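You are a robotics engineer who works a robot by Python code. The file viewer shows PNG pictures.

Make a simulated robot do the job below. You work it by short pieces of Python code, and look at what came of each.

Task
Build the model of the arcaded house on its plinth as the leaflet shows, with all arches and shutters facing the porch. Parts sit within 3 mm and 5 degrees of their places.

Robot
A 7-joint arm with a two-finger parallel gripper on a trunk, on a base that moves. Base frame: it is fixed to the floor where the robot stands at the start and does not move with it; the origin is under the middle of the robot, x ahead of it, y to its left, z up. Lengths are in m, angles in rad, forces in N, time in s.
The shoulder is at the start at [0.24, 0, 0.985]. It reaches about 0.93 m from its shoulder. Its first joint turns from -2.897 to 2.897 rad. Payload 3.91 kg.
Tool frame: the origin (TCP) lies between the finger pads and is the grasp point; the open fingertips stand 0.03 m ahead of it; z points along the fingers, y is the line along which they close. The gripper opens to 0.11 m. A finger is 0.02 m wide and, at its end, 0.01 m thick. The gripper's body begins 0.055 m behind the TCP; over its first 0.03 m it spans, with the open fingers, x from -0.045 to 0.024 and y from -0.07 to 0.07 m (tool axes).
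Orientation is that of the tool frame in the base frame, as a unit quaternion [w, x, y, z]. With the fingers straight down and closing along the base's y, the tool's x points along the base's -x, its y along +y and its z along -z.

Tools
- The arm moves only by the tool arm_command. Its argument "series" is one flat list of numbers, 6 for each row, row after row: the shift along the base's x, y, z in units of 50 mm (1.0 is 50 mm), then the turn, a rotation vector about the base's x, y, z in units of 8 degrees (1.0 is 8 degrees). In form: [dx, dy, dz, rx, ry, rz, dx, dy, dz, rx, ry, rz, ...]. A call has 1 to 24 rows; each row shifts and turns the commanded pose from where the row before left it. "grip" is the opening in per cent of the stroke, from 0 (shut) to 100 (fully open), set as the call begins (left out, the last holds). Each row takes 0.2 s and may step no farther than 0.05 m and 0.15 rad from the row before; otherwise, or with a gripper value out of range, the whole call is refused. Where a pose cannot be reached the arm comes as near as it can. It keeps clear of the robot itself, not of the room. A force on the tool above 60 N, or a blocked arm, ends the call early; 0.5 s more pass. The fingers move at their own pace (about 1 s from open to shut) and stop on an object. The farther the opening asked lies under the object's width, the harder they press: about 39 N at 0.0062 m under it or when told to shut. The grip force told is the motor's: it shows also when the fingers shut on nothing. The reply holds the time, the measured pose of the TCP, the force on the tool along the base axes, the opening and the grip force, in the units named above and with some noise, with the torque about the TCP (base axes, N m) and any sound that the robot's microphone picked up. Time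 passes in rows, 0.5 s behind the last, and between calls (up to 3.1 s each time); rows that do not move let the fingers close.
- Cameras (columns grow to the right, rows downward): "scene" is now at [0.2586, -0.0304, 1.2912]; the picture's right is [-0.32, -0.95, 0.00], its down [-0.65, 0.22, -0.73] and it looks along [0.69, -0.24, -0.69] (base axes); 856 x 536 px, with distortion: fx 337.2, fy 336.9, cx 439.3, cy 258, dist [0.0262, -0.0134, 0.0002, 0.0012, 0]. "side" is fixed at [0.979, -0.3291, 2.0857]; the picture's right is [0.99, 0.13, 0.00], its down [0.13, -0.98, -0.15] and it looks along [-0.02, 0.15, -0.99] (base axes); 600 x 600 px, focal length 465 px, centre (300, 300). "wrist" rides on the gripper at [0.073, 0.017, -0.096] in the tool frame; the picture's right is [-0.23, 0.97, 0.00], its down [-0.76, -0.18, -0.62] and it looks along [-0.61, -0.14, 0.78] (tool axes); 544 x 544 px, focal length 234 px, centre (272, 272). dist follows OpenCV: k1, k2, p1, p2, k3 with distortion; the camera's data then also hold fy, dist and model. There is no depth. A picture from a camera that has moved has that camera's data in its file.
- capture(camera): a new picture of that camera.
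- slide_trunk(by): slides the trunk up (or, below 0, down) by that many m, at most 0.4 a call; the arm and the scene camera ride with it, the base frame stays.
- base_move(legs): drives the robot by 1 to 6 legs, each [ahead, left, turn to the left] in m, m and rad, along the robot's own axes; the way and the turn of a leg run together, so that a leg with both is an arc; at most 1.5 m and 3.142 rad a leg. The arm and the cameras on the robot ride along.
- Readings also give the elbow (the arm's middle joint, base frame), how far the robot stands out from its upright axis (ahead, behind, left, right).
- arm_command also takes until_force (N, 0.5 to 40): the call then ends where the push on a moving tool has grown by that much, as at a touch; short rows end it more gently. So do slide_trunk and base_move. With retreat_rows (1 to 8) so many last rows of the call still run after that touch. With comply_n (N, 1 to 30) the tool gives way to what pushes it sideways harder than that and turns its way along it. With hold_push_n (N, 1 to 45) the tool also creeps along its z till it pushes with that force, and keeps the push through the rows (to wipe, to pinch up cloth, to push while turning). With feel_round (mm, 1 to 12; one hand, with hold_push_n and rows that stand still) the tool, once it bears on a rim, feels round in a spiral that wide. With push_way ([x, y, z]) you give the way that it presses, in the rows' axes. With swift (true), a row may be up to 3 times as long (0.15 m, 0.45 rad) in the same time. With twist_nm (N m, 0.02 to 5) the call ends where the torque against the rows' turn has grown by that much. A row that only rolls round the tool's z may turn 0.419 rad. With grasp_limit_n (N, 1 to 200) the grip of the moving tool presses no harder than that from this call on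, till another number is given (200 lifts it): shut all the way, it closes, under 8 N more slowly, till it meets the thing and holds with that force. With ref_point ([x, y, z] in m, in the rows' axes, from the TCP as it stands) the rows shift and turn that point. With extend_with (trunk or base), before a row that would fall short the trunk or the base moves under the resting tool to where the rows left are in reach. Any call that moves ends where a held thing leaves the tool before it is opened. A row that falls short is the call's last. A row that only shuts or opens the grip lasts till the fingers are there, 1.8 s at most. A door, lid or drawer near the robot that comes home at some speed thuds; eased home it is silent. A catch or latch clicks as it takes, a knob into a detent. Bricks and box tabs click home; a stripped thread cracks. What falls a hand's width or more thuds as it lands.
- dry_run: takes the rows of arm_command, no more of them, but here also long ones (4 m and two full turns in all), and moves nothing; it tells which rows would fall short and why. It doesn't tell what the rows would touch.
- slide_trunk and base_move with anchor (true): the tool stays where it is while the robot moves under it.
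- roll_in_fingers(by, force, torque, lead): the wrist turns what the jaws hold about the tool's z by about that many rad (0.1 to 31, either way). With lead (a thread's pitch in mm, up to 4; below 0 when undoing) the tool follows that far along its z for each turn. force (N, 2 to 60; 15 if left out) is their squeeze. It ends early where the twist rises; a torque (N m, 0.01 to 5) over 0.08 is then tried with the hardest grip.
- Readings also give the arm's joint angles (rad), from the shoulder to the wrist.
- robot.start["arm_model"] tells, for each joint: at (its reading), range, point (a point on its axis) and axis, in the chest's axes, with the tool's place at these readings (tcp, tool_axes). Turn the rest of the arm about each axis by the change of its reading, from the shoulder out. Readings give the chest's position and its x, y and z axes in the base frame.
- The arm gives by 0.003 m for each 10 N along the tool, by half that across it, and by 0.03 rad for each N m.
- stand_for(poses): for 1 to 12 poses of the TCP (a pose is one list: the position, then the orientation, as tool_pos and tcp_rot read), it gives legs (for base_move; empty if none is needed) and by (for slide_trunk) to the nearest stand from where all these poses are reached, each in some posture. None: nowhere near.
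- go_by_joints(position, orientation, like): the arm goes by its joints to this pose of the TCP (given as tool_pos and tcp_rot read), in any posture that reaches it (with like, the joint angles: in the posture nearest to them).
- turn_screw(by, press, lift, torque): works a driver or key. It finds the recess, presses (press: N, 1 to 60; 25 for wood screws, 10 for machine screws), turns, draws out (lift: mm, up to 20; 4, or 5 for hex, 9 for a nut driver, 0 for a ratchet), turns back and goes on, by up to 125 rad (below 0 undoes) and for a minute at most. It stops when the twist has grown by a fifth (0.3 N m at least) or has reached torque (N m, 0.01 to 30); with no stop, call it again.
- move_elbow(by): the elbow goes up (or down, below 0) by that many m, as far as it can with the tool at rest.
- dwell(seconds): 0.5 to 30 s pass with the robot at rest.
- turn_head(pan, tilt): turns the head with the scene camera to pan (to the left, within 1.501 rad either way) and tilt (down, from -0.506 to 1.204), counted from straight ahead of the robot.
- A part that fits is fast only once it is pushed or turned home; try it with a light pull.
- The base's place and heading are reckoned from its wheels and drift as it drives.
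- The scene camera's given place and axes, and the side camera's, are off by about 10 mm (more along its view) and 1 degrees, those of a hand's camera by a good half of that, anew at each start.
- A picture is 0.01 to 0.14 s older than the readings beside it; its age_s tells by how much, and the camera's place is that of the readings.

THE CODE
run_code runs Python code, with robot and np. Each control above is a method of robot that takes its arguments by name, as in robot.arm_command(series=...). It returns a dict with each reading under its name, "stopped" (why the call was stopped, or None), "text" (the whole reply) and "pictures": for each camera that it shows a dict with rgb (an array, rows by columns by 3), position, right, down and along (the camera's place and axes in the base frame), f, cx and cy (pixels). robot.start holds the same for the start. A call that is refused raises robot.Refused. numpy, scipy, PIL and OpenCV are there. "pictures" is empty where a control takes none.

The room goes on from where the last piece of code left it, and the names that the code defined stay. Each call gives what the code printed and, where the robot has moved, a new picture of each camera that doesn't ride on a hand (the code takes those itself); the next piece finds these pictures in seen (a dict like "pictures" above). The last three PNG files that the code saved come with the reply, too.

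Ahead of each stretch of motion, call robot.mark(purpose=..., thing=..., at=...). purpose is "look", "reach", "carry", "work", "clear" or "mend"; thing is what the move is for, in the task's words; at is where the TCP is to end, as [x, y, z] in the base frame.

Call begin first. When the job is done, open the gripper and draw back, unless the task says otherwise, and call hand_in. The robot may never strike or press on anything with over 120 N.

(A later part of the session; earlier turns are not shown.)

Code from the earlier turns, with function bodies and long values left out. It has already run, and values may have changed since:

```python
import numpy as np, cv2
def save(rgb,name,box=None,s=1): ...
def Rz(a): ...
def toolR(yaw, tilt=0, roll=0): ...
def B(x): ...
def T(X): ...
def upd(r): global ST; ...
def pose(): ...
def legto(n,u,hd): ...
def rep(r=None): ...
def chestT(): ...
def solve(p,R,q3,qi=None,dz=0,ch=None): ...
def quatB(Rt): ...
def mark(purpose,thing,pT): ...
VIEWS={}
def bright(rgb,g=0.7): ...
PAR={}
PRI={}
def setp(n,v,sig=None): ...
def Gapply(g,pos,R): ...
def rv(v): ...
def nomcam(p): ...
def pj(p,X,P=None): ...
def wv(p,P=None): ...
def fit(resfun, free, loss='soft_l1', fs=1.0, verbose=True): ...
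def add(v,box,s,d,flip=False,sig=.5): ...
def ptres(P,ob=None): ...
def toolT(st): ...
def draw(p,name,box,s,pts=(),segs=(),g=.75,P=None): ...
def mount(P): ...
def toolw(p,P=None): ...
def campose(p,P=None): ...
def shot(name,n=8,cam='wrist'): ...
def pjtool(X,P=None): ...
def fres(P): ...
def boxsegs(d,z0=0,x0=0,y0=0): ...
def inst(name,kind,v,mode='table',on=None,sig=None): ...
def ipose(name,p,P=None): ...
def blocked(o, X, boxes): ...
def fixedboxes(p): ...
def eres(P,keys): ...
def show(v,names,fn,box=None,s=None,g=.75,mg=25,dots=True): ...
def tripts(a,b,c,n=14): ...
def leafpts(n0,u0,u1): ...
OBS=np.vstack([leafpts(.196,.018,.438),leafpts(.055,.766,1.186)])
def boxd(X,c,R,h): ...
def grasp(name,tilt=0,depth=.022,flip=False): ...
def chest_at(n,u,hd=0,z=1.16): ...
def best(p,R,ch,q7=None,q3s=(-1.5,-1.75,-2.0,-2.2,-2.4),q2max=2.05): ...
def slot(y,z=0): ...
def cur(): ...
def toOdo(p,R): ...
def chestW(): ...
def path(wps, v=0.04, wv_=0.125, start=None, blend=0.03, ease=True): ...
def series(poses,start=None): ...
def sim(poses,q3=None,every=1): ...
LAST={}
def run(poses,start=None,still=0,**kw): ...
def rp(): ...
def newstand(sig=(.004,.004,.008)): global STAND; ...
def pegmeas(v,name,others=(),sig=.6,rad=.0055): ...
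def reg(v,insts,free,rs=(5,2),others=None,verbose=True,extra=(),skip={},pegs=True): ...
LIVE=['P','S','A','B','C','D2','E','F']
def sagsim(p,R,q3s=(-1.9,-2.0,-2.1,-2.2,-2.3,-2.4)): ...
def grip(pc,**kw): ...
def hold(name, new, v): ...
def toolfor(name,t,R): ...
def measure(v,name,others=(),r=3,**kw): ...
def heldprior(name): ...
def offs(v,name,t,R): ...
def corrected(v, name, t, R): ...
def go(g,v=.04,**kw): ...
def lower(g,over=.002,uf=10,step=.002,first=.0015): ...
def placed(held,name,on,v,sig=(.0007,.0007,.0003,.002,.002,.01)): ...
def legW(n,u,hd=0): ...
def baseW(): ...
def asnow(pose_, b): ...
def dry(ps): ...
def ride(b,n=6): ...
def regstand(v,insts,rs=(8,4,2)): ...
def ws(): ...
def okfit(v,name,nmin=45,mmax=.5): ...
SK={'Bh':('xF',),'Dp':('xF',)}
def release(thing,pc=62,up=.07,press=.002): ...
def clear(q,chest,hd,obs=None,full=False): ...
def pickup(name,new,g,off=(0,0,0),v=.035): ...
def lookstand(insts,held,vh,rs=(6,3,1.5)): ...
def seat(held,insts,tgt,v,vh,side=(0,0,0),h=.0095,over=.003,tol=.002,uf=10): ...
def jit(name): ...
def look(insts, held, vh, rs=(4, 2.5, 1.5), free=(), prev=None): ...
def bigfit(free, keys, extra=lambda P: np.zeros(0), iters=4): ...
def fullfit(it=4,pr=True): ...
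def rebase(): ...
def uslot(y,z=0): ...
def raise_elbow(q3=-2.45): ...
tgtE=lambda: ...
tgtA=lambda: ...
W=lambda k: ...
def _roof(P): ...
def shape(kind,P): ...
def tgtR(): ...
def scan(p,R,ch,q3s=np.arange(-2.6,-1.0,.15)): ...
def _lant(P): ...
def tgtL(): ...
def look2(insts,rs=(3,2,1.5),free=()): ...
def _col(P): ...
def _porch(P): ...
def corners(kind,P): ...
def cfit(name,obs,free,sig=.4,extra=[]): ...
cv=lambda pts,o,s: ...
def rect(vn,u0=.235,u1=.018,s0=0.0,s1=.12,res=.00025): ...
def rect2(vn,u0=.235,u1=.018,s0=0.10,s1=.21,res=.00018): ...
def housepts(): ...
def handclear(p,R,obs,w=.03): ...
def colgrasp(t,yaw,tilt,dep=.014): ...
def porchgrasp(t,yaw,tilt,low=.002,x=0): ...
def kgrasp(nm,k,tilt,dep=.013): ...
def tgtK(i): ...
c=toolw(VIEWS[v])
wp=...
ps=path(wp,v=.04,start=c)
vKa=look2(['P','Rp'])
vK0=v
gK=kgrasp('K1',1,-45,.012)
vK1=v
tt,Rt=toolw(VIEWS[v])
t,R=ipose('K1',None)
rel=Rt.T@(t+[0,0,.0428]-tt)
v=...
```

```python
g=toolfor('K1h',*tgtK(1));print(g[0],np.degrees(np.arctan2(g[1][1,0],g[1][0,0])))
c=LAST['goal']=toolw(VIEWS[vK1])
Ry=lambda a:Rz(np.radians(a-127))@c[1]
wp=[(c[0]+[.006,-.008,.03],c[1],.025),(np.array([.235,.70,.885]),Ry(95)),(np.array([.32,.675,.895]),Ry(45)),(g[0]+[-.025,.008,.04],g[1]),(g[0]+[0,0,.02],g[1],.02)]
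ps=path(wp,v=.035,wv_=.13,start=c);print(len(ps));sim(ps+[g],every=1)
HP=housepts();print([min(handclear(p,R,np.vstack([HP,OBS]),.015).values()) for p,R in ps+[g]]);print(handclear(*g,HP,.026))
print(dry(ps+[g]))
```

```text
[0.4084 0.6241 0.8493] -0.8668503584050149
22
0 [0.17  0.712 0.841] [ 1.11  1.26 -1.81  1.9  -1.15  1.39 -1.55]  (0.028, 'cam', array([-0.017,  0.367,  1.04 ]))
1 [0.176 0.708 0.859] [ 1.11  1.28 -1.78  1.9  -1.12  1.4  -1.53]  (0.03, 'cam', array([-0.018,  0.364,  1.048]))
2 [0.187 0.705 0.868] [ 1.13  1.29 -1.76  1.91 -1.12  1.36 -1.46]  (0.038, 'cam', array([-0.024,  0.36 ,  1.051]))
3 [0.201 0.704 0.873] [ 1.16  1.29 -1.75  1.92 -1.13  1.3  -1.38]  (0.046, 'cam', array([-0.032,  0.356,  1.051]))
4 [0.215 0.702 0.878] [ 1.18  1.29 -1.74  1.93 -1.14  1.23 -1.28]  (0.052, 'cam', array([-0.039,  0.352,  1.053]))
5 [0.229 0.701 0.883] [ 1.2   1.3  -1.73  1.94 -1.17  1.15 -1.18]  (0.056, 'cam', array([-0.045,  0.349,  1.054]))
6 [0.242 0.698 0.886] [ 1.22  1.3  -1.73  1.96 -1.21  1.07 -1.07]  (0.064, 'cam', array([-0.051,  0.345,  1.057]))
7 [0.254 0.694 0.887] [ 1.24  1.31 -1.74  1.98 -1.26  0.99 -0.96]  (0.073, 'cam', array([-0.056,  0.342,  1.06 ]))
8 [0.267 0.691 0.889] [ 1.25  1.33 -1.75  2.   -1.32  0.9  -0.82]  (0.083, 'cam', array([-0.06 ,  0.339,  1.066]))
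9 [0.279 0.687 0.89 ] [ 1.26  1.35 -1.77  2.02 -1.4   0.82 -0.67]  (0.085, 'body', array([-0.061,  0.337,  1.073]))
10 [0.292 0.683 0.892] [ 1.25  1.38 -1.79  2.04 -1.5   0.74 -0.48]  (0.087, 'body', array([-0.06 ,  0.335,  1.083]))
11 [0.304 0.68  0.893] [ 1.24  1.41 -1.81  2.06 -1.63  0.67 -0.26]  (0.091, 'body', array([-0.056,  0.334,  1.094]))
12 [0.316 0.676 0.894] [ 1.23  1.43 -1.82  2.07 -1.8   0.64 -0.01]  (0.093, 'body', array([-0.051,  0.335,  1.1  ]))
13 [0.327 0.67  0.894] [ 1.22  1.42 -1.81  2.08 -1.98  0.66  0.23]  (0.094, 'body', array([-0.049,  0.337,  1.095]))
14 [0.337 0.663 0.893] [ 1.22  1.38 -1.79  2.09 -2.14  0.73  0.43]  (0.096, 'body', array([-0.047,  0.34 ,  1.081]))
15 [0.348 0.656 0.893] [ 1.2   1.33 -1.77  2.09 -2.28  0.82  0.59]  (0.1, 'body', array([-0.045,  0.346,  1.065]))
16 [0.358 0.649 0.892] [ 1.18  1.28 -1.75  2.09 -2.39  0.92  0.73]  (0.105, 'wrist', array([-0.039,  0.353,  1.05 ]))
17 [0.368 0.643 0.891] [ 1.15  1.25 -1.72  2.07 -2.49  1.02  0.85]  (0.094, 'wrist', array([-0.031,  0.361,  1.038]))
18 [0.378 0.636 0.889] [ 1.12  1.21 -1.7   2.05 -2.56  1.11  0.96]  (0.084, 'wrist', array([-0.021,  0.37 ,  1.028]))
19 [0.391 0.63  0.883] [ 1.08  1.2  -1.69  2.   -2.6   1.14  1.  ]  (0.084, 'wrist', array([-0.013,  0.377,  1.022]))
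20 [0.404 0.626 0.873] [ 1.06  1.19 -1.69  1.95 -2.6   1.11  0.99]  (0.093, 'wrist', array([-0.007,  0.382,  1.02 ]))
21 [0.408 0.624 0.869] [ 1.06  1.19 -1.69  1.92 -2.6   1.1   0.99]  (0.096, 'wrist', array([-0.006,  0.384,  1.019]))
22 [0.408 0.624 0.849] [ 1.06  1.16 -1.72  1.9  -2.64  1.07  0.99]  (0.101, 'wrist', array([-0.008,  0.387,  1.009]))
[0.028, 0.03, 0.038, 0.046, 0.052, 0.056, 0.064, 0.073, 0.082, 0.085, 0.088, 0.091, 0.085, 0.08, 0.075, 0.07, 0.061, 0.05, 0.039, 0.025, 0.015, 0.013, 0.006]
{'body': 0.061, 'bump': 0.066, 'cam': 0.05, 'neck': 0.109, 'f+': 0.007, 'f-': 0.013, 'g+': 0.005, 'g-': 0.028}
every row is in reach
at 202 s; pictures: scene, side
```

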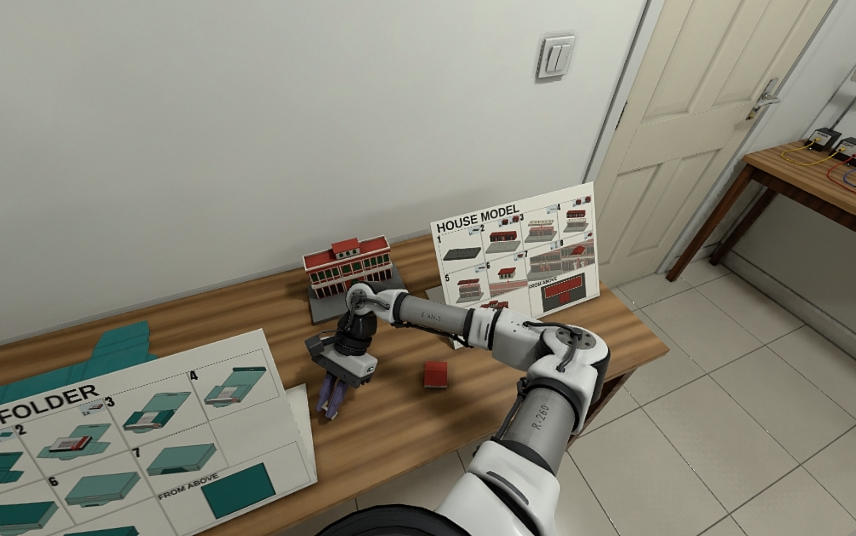

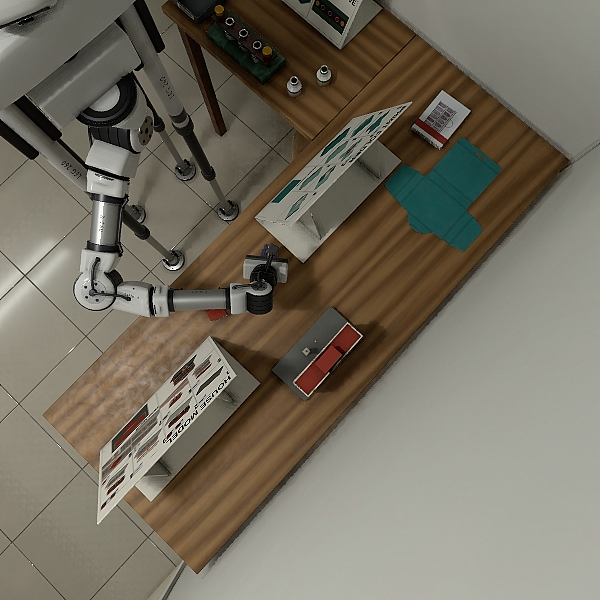

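```python
PAR['oK1h'][5]=-.008;g=toolfor('K1h',*tgtK(1))
wp[-2:]=[(g[0]+[-.025,.008,.04],g[1]),(g[0]+[0,0,.02],g[1],.02)]
ps=path(wp,v=.035,wv_=.125,start=c);print(len(ps));mark('carry','column',g[0]);run(ps,start=c)
v=look2(['P'],rs=(6,3,1.5));offs(v,'K1h',*tgtK(1));show(v,['P','Rp','Lp','K2p','K1h'],'a.png',(0,0,544,400),2.4);show(v,['K1h','K2p'],'b.png',(224,200,374,310),8);save(bright(VIEWS[v]['rgb'],.65),'c.png',(224,210,313,301),13)
```

```text
23
t 207.3 stop None TCP [0.4084 0.625  0.8708] F [ 0.4  0.4 -0.5] Tq [ 0.02 -0.02 -0.01] w 0.014 39.6
   err mm [0.1 1.  1.5] deg [-0.15  0.26 -0.33]
   q [1.058, 1.162, -1.67, 1.923, -2.601, 1.112, 0.955] chest [-0.281  0.674  1.158] -3.6 clear (0.097, 'wrist', array([-0.007,  0.386,  1.012]))
    ["joints allow a turn about the tool's z of: [2.618, -5.236]"]
  P n 54 med 0.28;
   JW76 [-0.0011 -0.0008 -0.0007 -0.0006  0.0007  0.0018] [0.0003 0.0003 0.0002 0.0019 0.0019 0.0016]
to go mm [  1.39   0.01 -20.72] deg [ 0.19 -0.3   0.22]
a.png box (0, 0, 544, 400) s 2.4
b.png box (224, 200, 374, 310) s 8
at 207 s; pictures: scene, side, a.png, b.png, c.png
```

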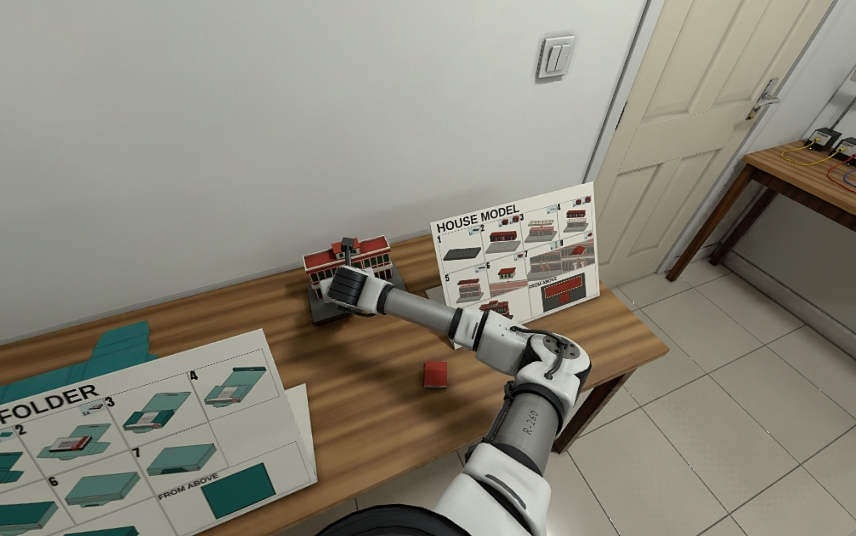

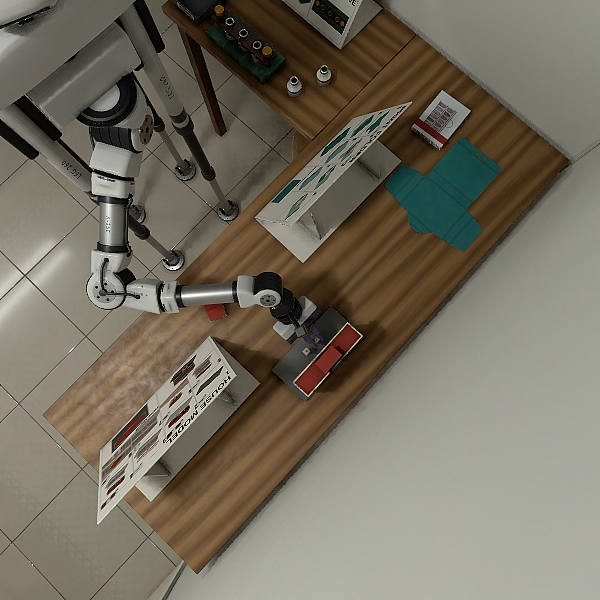

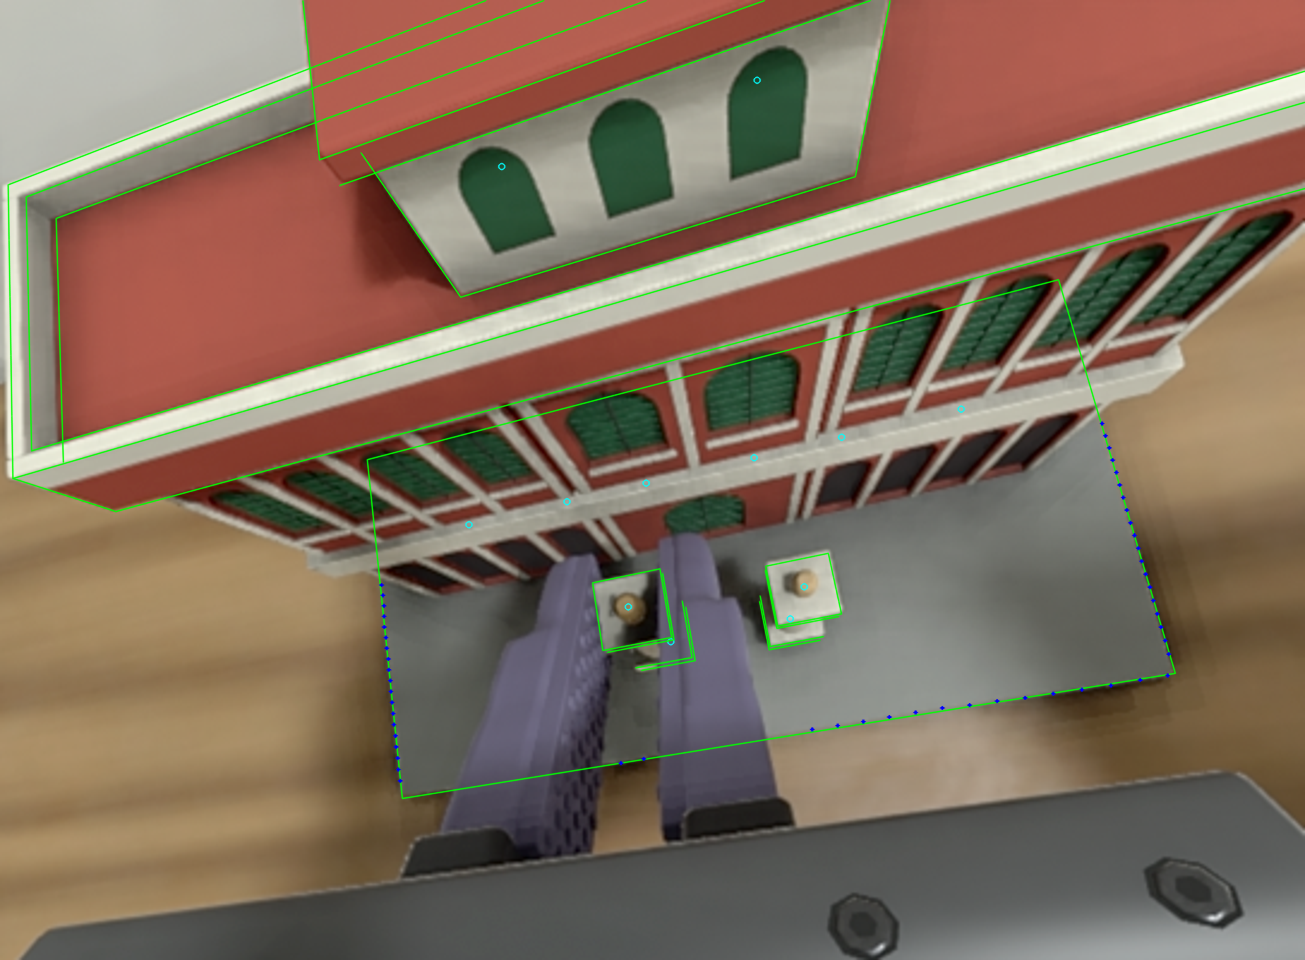

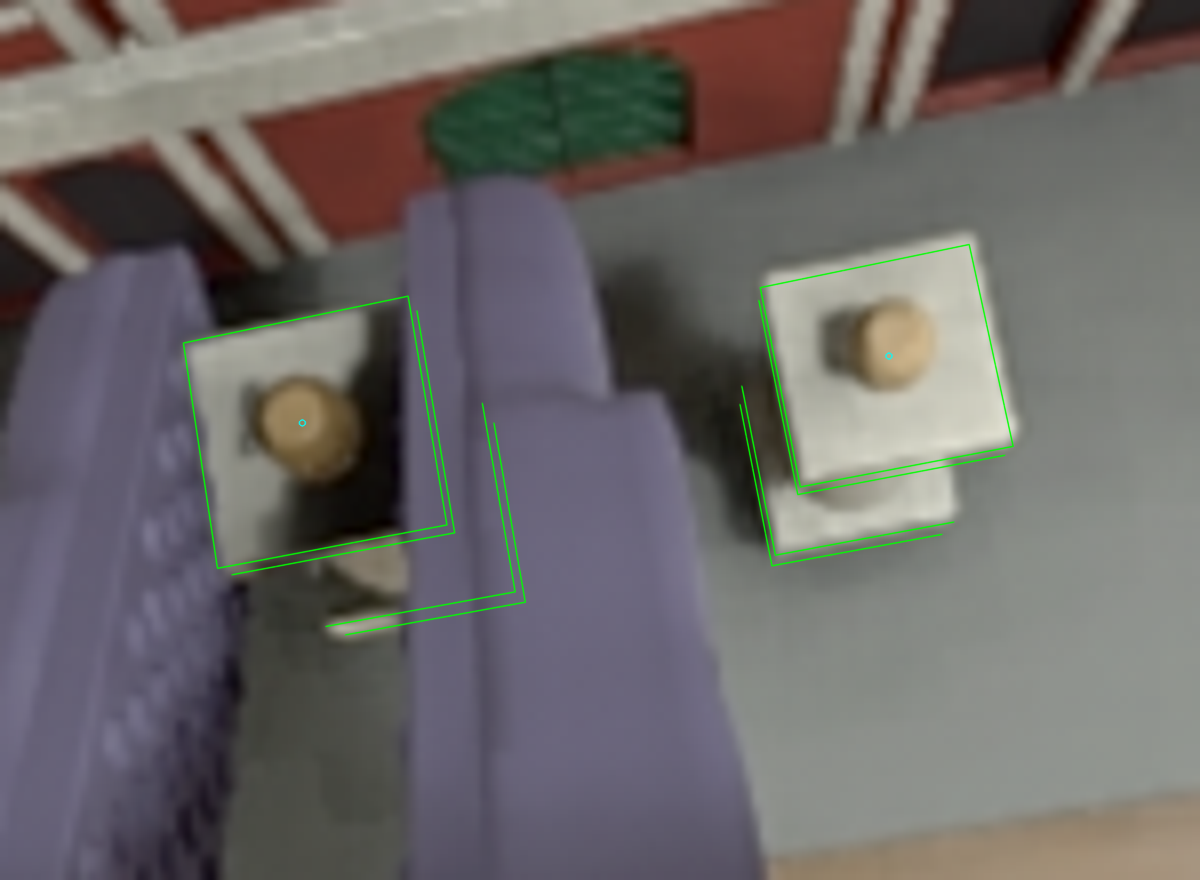

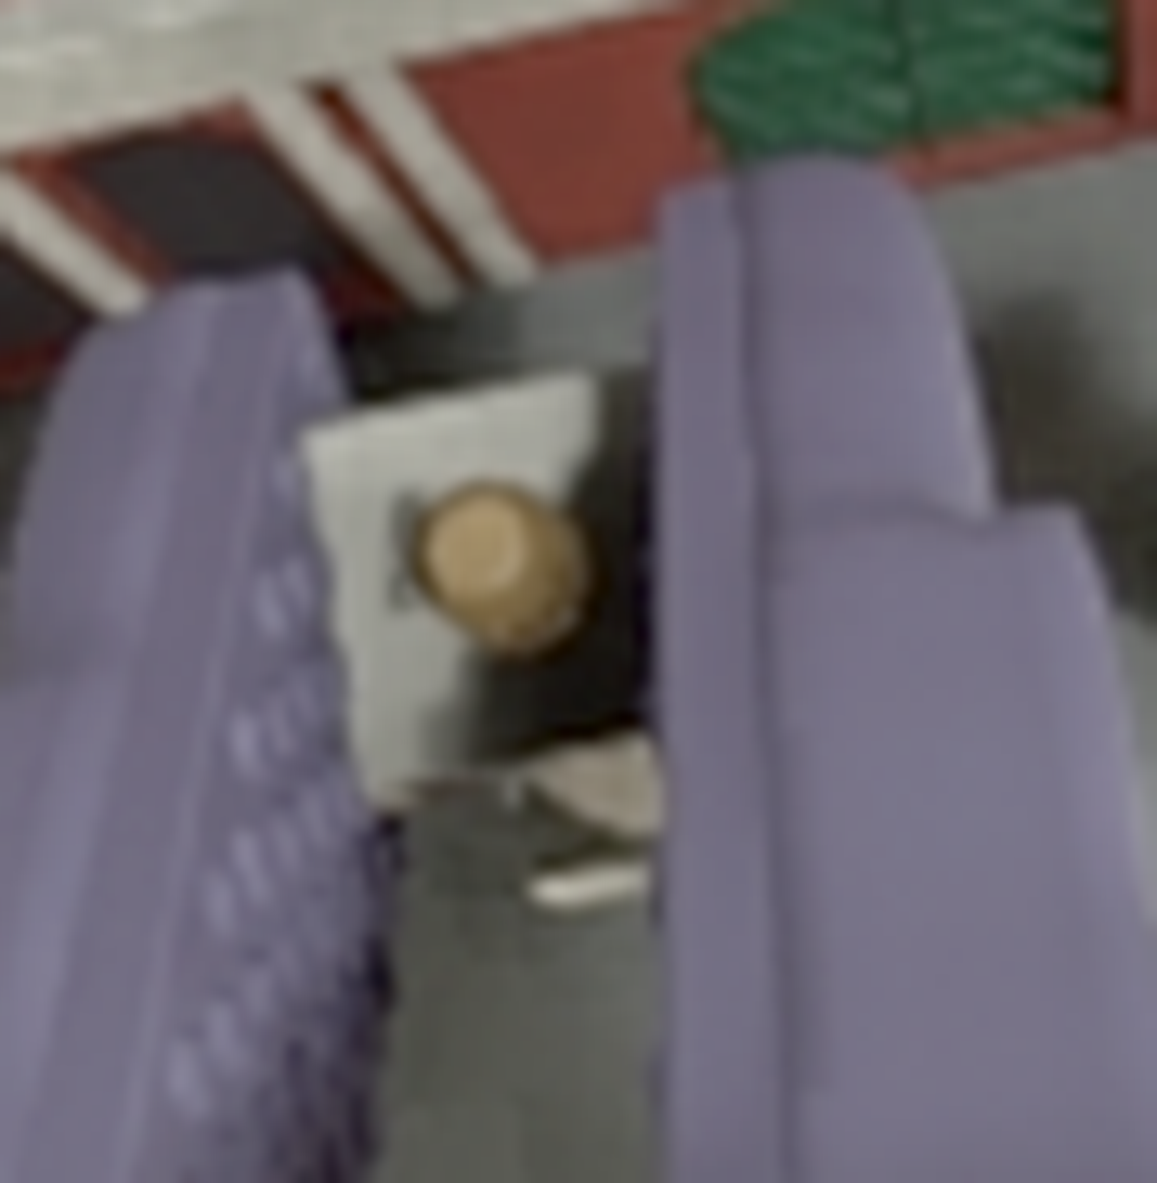

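```python
t,R=tgtK(1);mark('carry','column',toolfor('K1h',t,R)[0])
go(corrected(v,'K1h',t+[0,0,.0095],R),v=.008)
v=look2(['P'],rs=(3,2,1.5));d,r_,_=offs(v,'K1h',*tgtK(1))
if np.abs(d[:2]).max()<.002:
    r=lower(corrected(v,'K1h',*tgtK(1)),over=.002,uf=6);print(r['stopped'])
    v=look2(['P','Rp']);offs(v,'K1h',*tgtK(1))
show(v,['P','K1h','K2p'],'a.png',(0,0,544,400),2.4);show(v,['K1h','K2p'],'b.png',(224,200,374,310),8)
```

```text
to go mm [  1.39   0.01 -11.22] deg [ 0.19 -0.3   0.22]
t 208.4 stop None TCP [0.4091 0.6244 0.8593] F [ 0.6 -0.5 -0.3] Tq [0.02 0.04 0.  ] w 0.014 38.5
   err mm [-0.4  0.6  1.3] deg [-0.43  0.05 -0.27]
   q [1.061, 1.143, -1.688, 1.913, -2.634, 1.093, 0.956] chest [-0.282  0.674  1.158] -3.6 clear (0.098, 'wrist', array([-0.009,  0.388,  1.005]))
    ["joints allow a turn about the tool's z of: [2.618, -5.236]"]
  P n 54 med 0.24;
   JW77 [-0.0016 -0.0003 -0.0002 -0.0002  0.0007  0.0011] [0.0002 0.0003 0.0001 0.0019 0.0019 0.0015]
to go mm [ 0.67  0.15 -9.81] deg [ 0.26  0.22 -0.02]
to go mm [ 0.67  0.15 -9.81] deg [ 0.26  0.22 -0.02]
t 210.0 stop None TCP [0.409  0.624  0.8496] F [-0.6 -0.6  2. ] Tq [-0.1   0.02 -0.01] w 0.014 39.3
   err mm [-1.3  0.3  3.3] deg [-0.2   0.05 -0.67]
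   q [1.063, 1.127, -1.696, 1.895, -2.639, 1.073, 0.953] chest [-0.282  0.674  1.158] -3.6 clear (0.103, 'wrist', array([-0.011,  0.39 ,  0.999]))
    ["joints allow a turn about the tool's z of: [2.618, -5.236]"]
None
  P n 51 med 0.38;  Rp n 42 med 0.14;
   JW78 [-0.0008 -0.0001  0.0001  0.0005  0.001   0.002 ] [0.0001 0.0002 0.0001 0.0012 0.0013 0.0013]
to go mm [ 0.12 -0.   -0.38] deg [-0.28 -0.02  0.35]
a.png box (0, 0, 544, 400) s 2.4
b.png box (224, 200, 374, 310) s 8
at 210 s; pictures: scene, side, a.png, b.png
```

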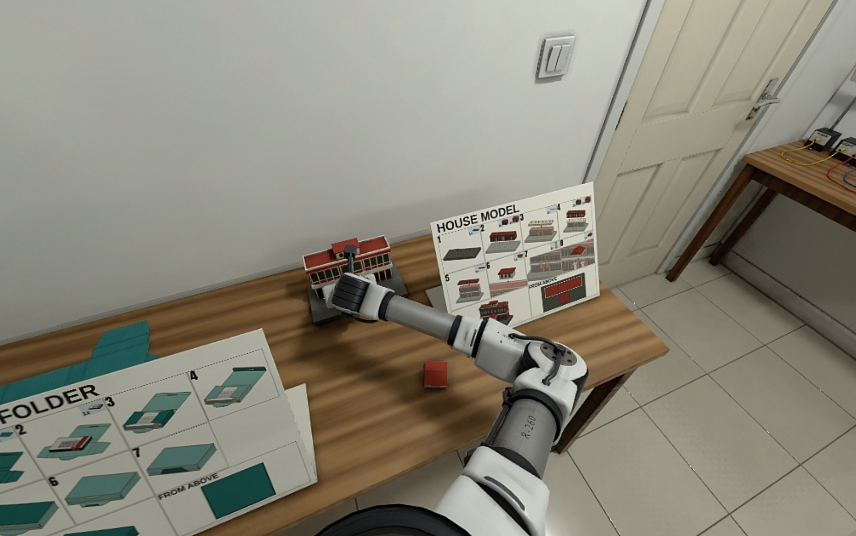

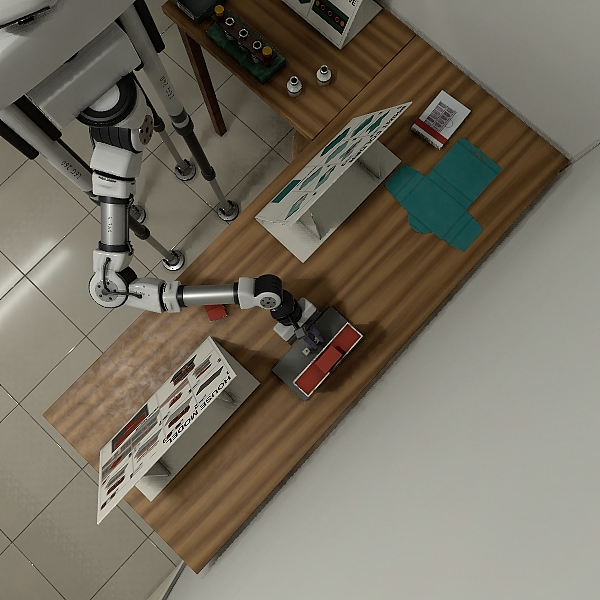

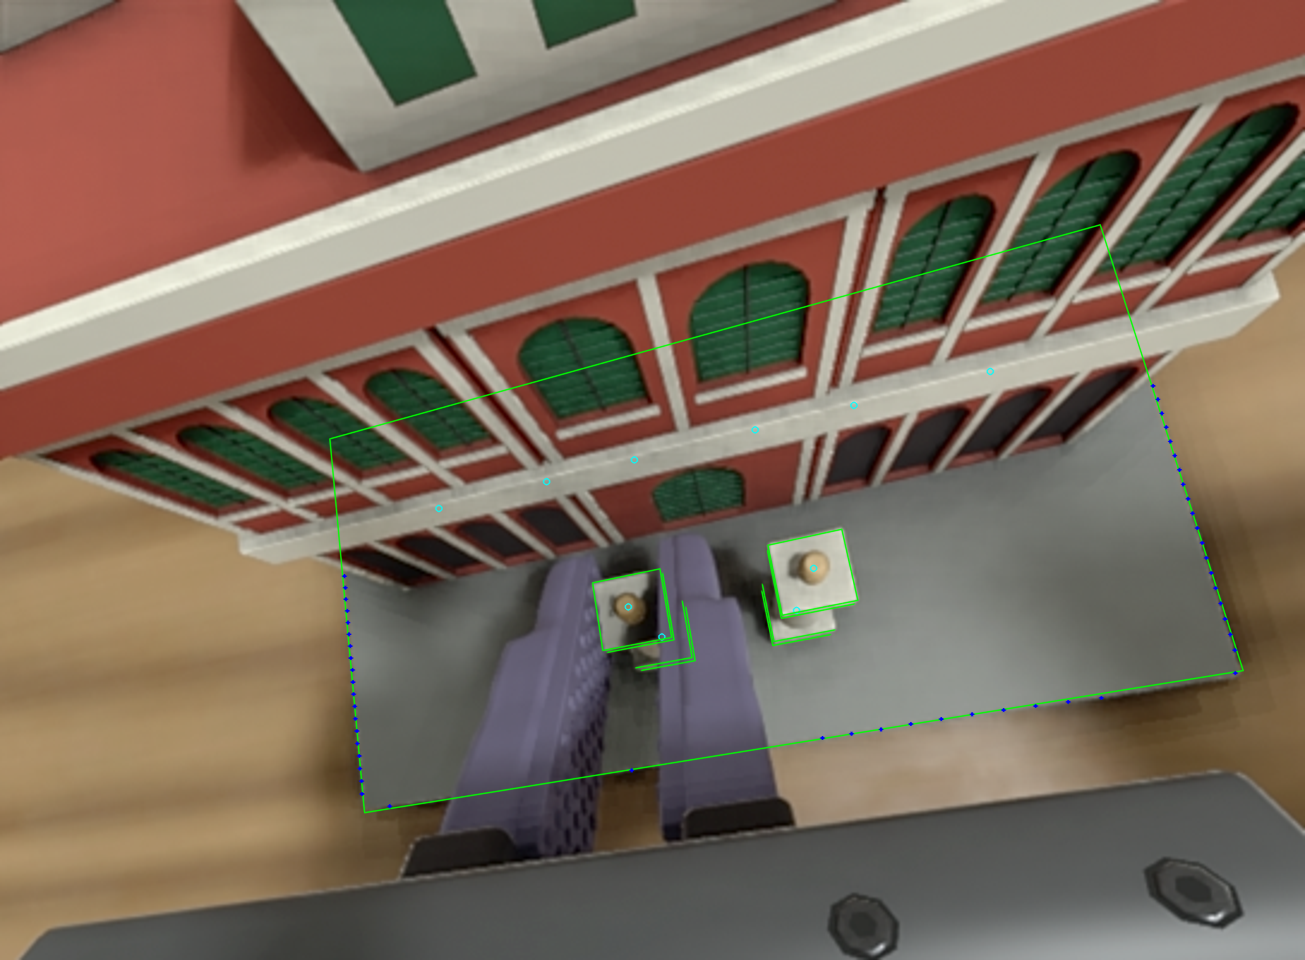

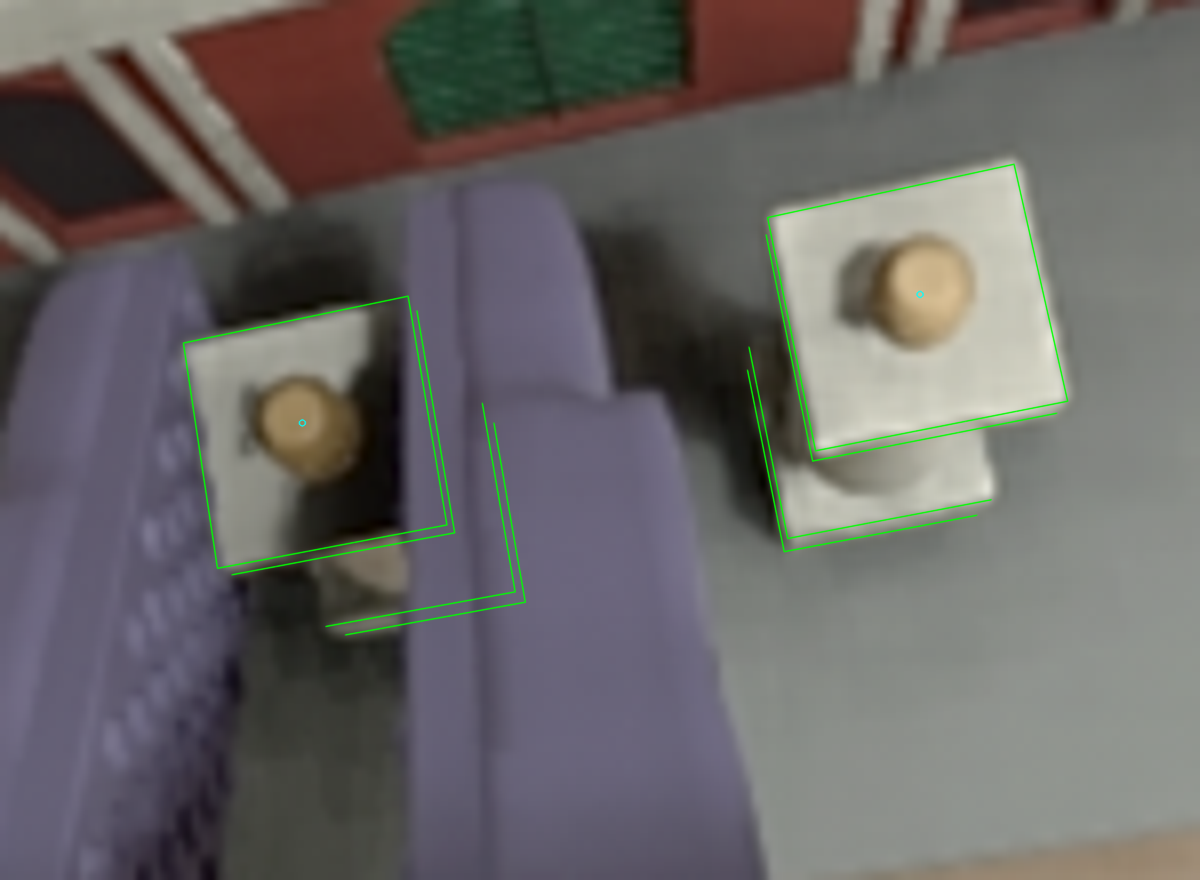

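```python
c=LAST['goal'];p_,R_=cur();pb=c[0]+[0,0,.003]-.042*c[1][:,2];mark('clear','column',pb)
run([(np.r_[c[0][:2],c[0][2]+.0028],c[1])],start=c,grip=21,still=1)
placed('K1h','K1p','P',[-PAR['pegs'][3],PAR['pegs'][4],PAR['d_plinth'][2],0,0,0])
go((pb,c[1]),v=.025)
v=look2(['P','Rp']);vKb=v
for k in('K1p','K2p'): PRI['o'+k]=(PRI['o'+k][0],np.array([.001,.001,.0003,.002,.002,.05]))
reg(v,['P','Rp','K1p','K2p'],['J'+v,'oK1p','oK2p'],others=LIVE,rs=(1.5,1.2),skip=SK)
show(v,['P','Rp','Lp','K1p','K2p'],'a.png',(0,0,544,400),2.4);show(v,['K1p','K2p'],'b.png')
t,_=ipose('G',None);gG=porchgrasp(t,np.degrees(PAR['oG'][2]),-20);rebase();c=LAST['goal']
wp=[(np.array([.29,.625,.905]),toolR(np.radians(20),np.radians(-35))),(np.array([.18,.57,.895]),toolR(np.radians(55),np.radians(-22))),(gG[0]-.07*gG[1][:,2]+[0,.015,0],gG[1]),(gG[0]-.035*gG[1][:,2],gG[1],.025)]
ps=path(wp,v=.04,start=c);print(len(ps));sim(ps+[gG],every=1)
print([min(handclear(p,R,OBS,.075).values()) for p,R in ps+[gG]]);print(dry(ps+[gG]))
```

```text
t 210.8 stop None TCP [0.409  0.624  0.8495] F [0.  0.  0.3] Tq [-0.01 -0.01  0.03] w 0.0227 0.1
   err mm [-1.3  0.3  0.4] deg [-0.14  0.04  0.13]
   q [1.065, 1.131, -1.698, 1.895, -2.634, 1.066, 0.946] chest [-0.282  0.674  1.158] -3.6 clear (0.102, 'wrist', array([-0.011,  0.39 ,  1.   ]))
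    ["joints allow a turn about the tool's z of: [2.618, -5.236]"]
t 212.1 stop None TCP [0.3799 0.625  0.8807] F [-1.1  0.1  0.4] Tq [-0.04  0.01  0.02] w 0.0227 0.1
   err mm [-0.7  1.6  1.8] deg [-0.24  0.01  0.09]
   q [1.126, 1.166, -1.693, 2.032, -2.609, 1.141, 0.972] chest [-0.281  0.673  1.158] -3.6 clear (0.088, 'wrist', array([-0.027,  0.375,  1.012]))
    ["joints allow a turn about the tool's z of: [2.618, -5.411]"]
  P n 56 med 0.49;  Rp n 111 med 0.28;
   JW79 [-0.0006 -0.0001  0.0005 -0.0001 -0.0002 -0.0007] [0.0001 0.0002 0.0001 0.0012 0.0014 0.0013]
  P n 41 med 0.2;  Rp n 110 med 0.27;  K1p n 26 med 0.17;  K2p n 32 med 0.11;
   JW79 [-0.0006 -0.0001  0.0006  0.0006  0.0008 -0.0007] [0.0001 0.0002 0.0001 0.0012 0.0014 0.0013]
   oK1p [-0.026   0.0197  0.0158 -0.0002  0.0002 -0.0049] [0.0003 0.0002 0.0003 0.002  0.002  0.0301]
   oK2p [-0.027  -0.0191  0.0158 -0.0001  0.     -0.0032] [0.0005 0.0002 0.0003 0.0019 0.002  0.028 ]
a.png box (0, 0, 544, 400) s 2.4
b.png box (229, 168, 365, 272) s 8
14
0 [0.37  0.625 0.884] [ 1.15  1.19 -1.7   2.06 -2.57  1.14  0.94]  (0.091, 'wrist', array([-0.032,  0.369,  1.018]))
1 [0.346 0.625 0.89 ] [ 1.2   1.24 -1.71  2.12 -2.45  1.11  0.84]  (0.101, 'wrist', array([-0.047,  0.355,  1.035]))
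2 [0.318 0.625 0.897] [ 1.26  1.29 -1.72  2.18 -2.31  1.09  0.73]  (0.101, 'body', array([-0.062,  0.342,  1.055]))
3 [0.292 0.623 0.903] [ 1.31  1.35 -1.72  2.22 -2.17  1.06  0.61]  (0.096, 'body', array([-0.078,  0.331,  1.075]))
4 [0.27  0.615 0.903] [ 1.36  1.41 -1.74  2.25 -2.05  1.03  0.45]  (0.091, 'body', array([-0.095,  0.322,  1.093]))
5 [0.25  0.605 0.901] [ 1.41  1.45 -1.75  2.26 -1.94  1.    0.28]  (0.083, 'body', array([-0.112,  0.316,  1.109]))
6 [0.229 0.595 0.899] [ 1.45  1.49 -1.77  2.27 -1.82  0.99  0.11]  (0.079, 'body', array([-0.127,  0.311,  1.123]))
7 [0.209 0.584 0.898] [ 1.49  1.53 -1.78  2.28 -1.72  1.   -0.07]  (0.078, 'body', array([-0.141,  0.309,  1.135]))
8 [0.189 0.573 0.895] [ 1.53  1.56 -1.79  2.28 -1.64  1.02 -0.24]  (0.079, 'body', array([-0.154,  0.307,  1.145]))
9 [0.171 0.549 0.891] [ 1.59  1.57 -1.8   2.27 -1.56  1.05 -0.43]  (0.075, 'fing', array([-0.176,  0.306,  1.15 ]))
10 [0.155 0.515 0.884] [ 1.66  1.58 -1.82  2.23 -1.5   1.07 -0.64]  (0.051, 'fing', array([-0.202,  0.306,  1.152]))
11 [0.145 0.49  0.871] [ 1.7   1.57 -1.84  2.18 -1.48  1.09 -0.78]  (0.033, 'fing', array([-0.216,  0.307,  1.148]))
12 [0.146 0.483 0.853] [ 1.69  1.55 -1.88  2.15 -1.51  1.08 -0.81]  (0.022, 'fing', array([-0.214,  0.307,  1.138]))
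13 [0.147 0.482 0.845] [ 1.69  1.54 -1.89  2.14 -1.52  1.07 -0.82]  (0.019, 'fing', array([-0.213,  0.308,  1.134]))
14 [0.152 0.493 0.812] [ 1.65  1.49 -1.96  2.11 -1.59  1.03 -0.79]  (0.019, 'fing', array([-0.2  ,  0.308,  1.115]))
[0.102, 0.106, 0.099, 0.095, 0.094, 0.087, 0.083, 0.082, 0.081, 0.075, 0.061, 0.049, 0.037, 0.032, 0.025]
every row is in reach
at 212 s; pictures: scene, side, a.png, b.png
```

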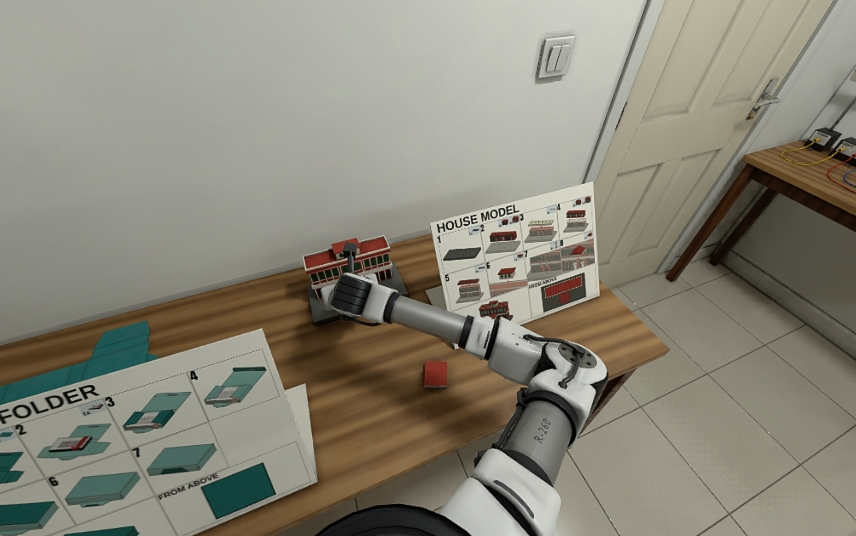

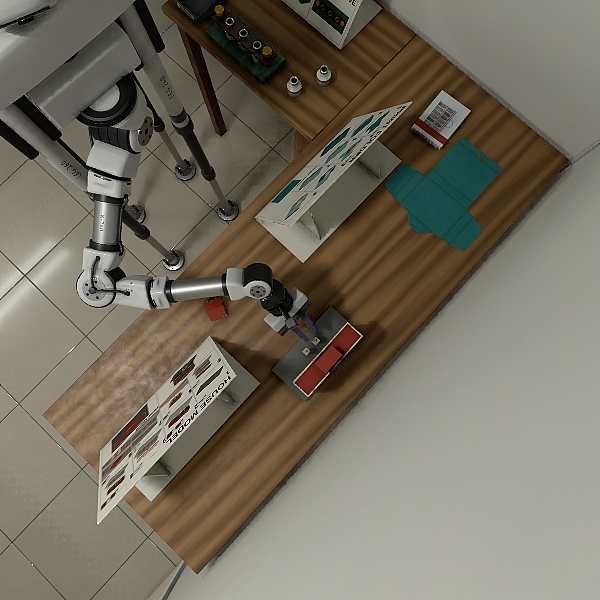

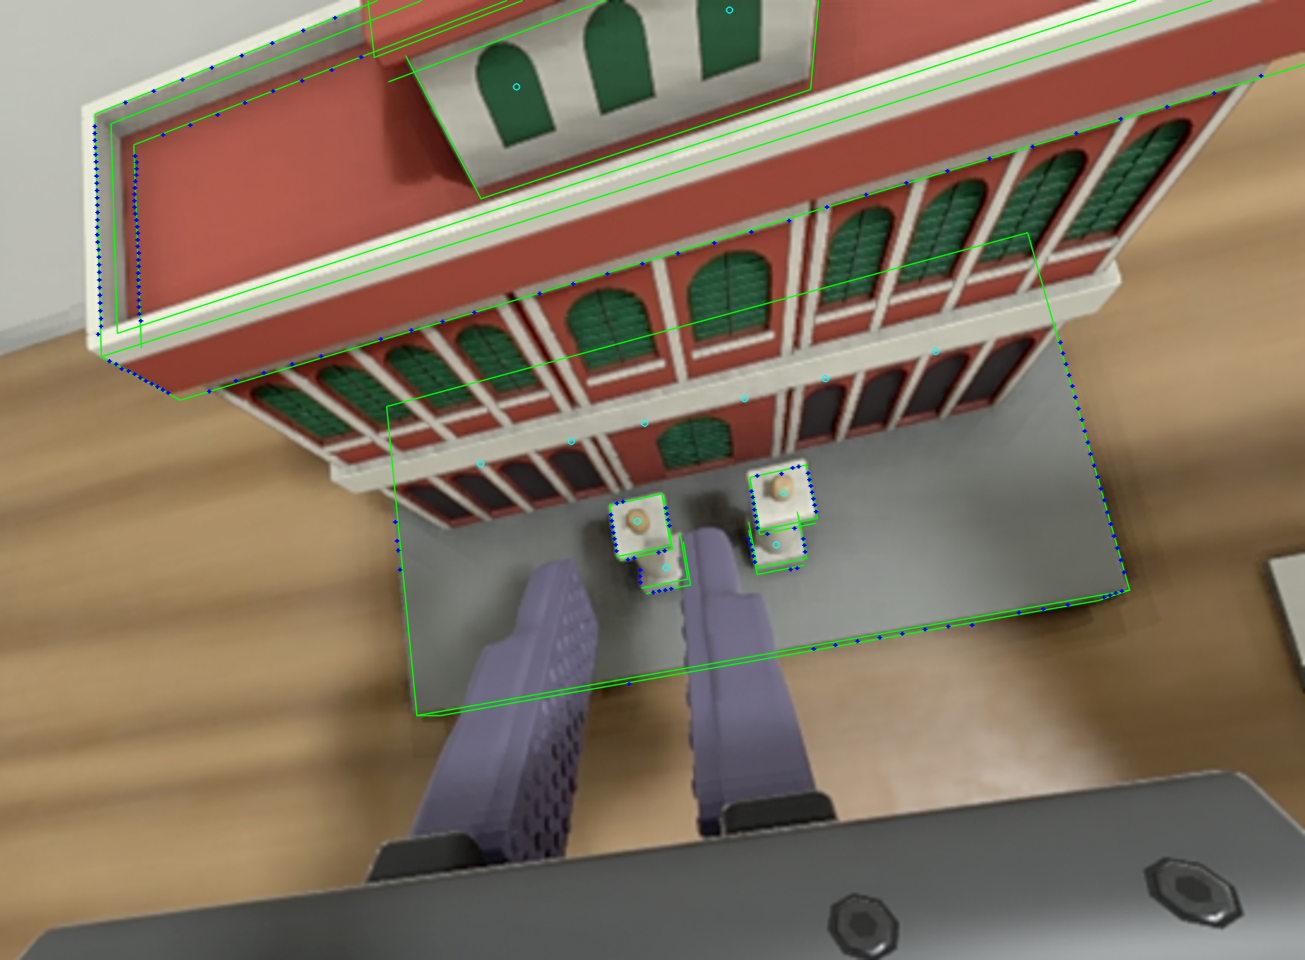

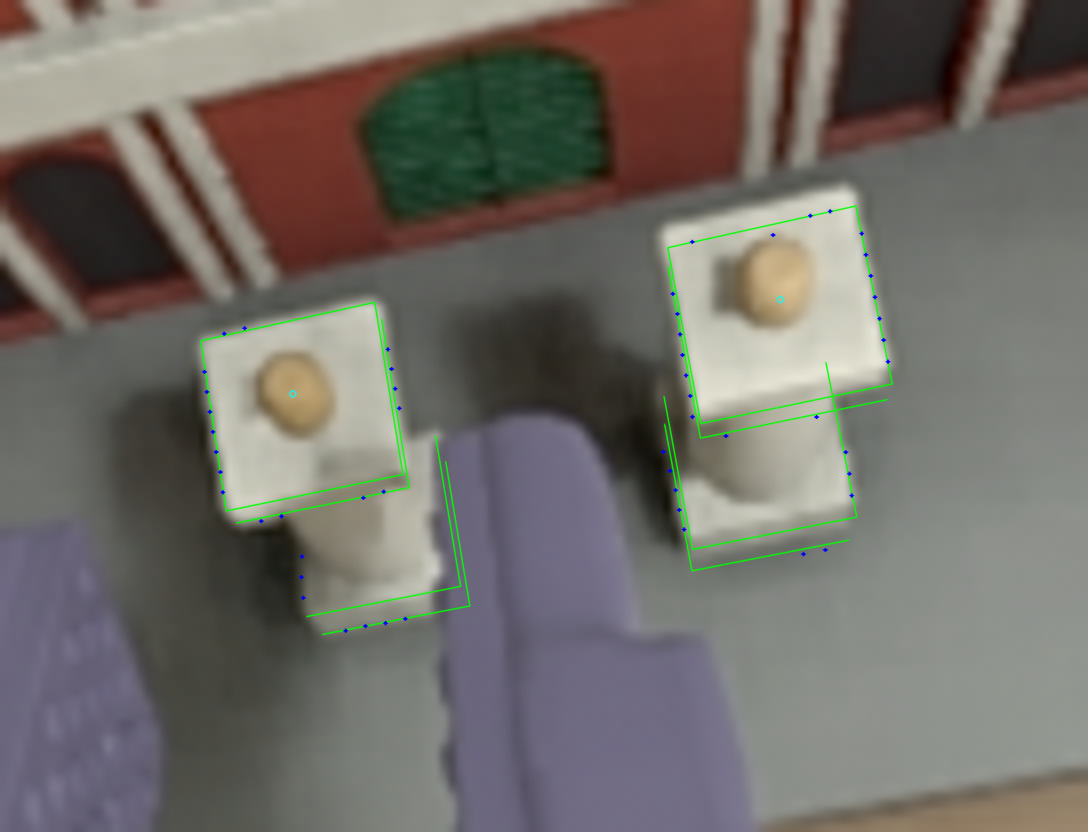

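```python
PAR['J'+v]=np.array([-.0006,0,-.002,0,0,0.])
cfit('Rp',{v:cv([(82,106),(88,347),(178,400)],(0,0),2.4)},['J'+v])
reg(v,['P','Rp'],['J'+v],others=LIVE,rs=(2,1.5),skip=SK)
for k,sg in(('K1p',1),('K2p',-1)): PAR['o'+k]=np.array([-.0268,sg*.0189,.0157,0,0,0])
reg(v,['P','Rp','K1p','K2p','Lp'],['J'+v,'oK1p','oK2p','oLp'],others=LIVE,rs=(2,1.5,1.2),skip=SK)
show(v,['P','Rp','Lp','K1p','K2p'],'a.png',(0,0,544,400),2.4);show(v,['K1p','K2p'],'b.png')
```

```text
res [ 0.4 -0.   0.2  2.4 -3.3 -1.1]
JW79 [-0.0001 -0.0003 -0.0012 -0.0004  0.001  -0.0007] [0.0005 0.0005 0.0004 0.002  0.0018 0.0018]
  P n 60 med 0.21;  Rp n 138 med 0.25;
   JW79 [-0.0011 -0.0012 -0.0009  0.0019  0.0018 -0.0002] [0.0001 0.0002 0.0001 0.0011 0.0011 0.0012]
  P n 58 med 0.23;  Rp n 138 med 0.25;  K1p n 32 med 0.1;  K2p n 41 med 0.06;  Lp n 16 med 0.07;
   JW79 [-0.0011 -0.0012 -0.0009  0.0016  0.0016 -0.0005] [0.0001 0.0002 0.0001 0.0011 0.0011 0.0012]
   oK1p [-0.0269  0.0185  0.0158 -0.     -0.      0.0044] [0.0002 0.0002 0.0003 0.002  0.002  0.0259]
   oK2p [-0.0265 -0.0198  0.0158 -0.      0.0001  0.001 ] [0.0002 0.0002 0.0003 0.0019 0.002  0.0233]
   oLp [-0.0003 -0.      0.0102 -0.0001 -0.0002  0.0012] [0.0004 0.0002 0.0002 0.002  0.002  0.0094]
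a.png box (0, 0, 544, 400) s 2.4
b.png box (228, 166, 365, 272) s 8
at 212 s; pictures: a.png, b.png
```

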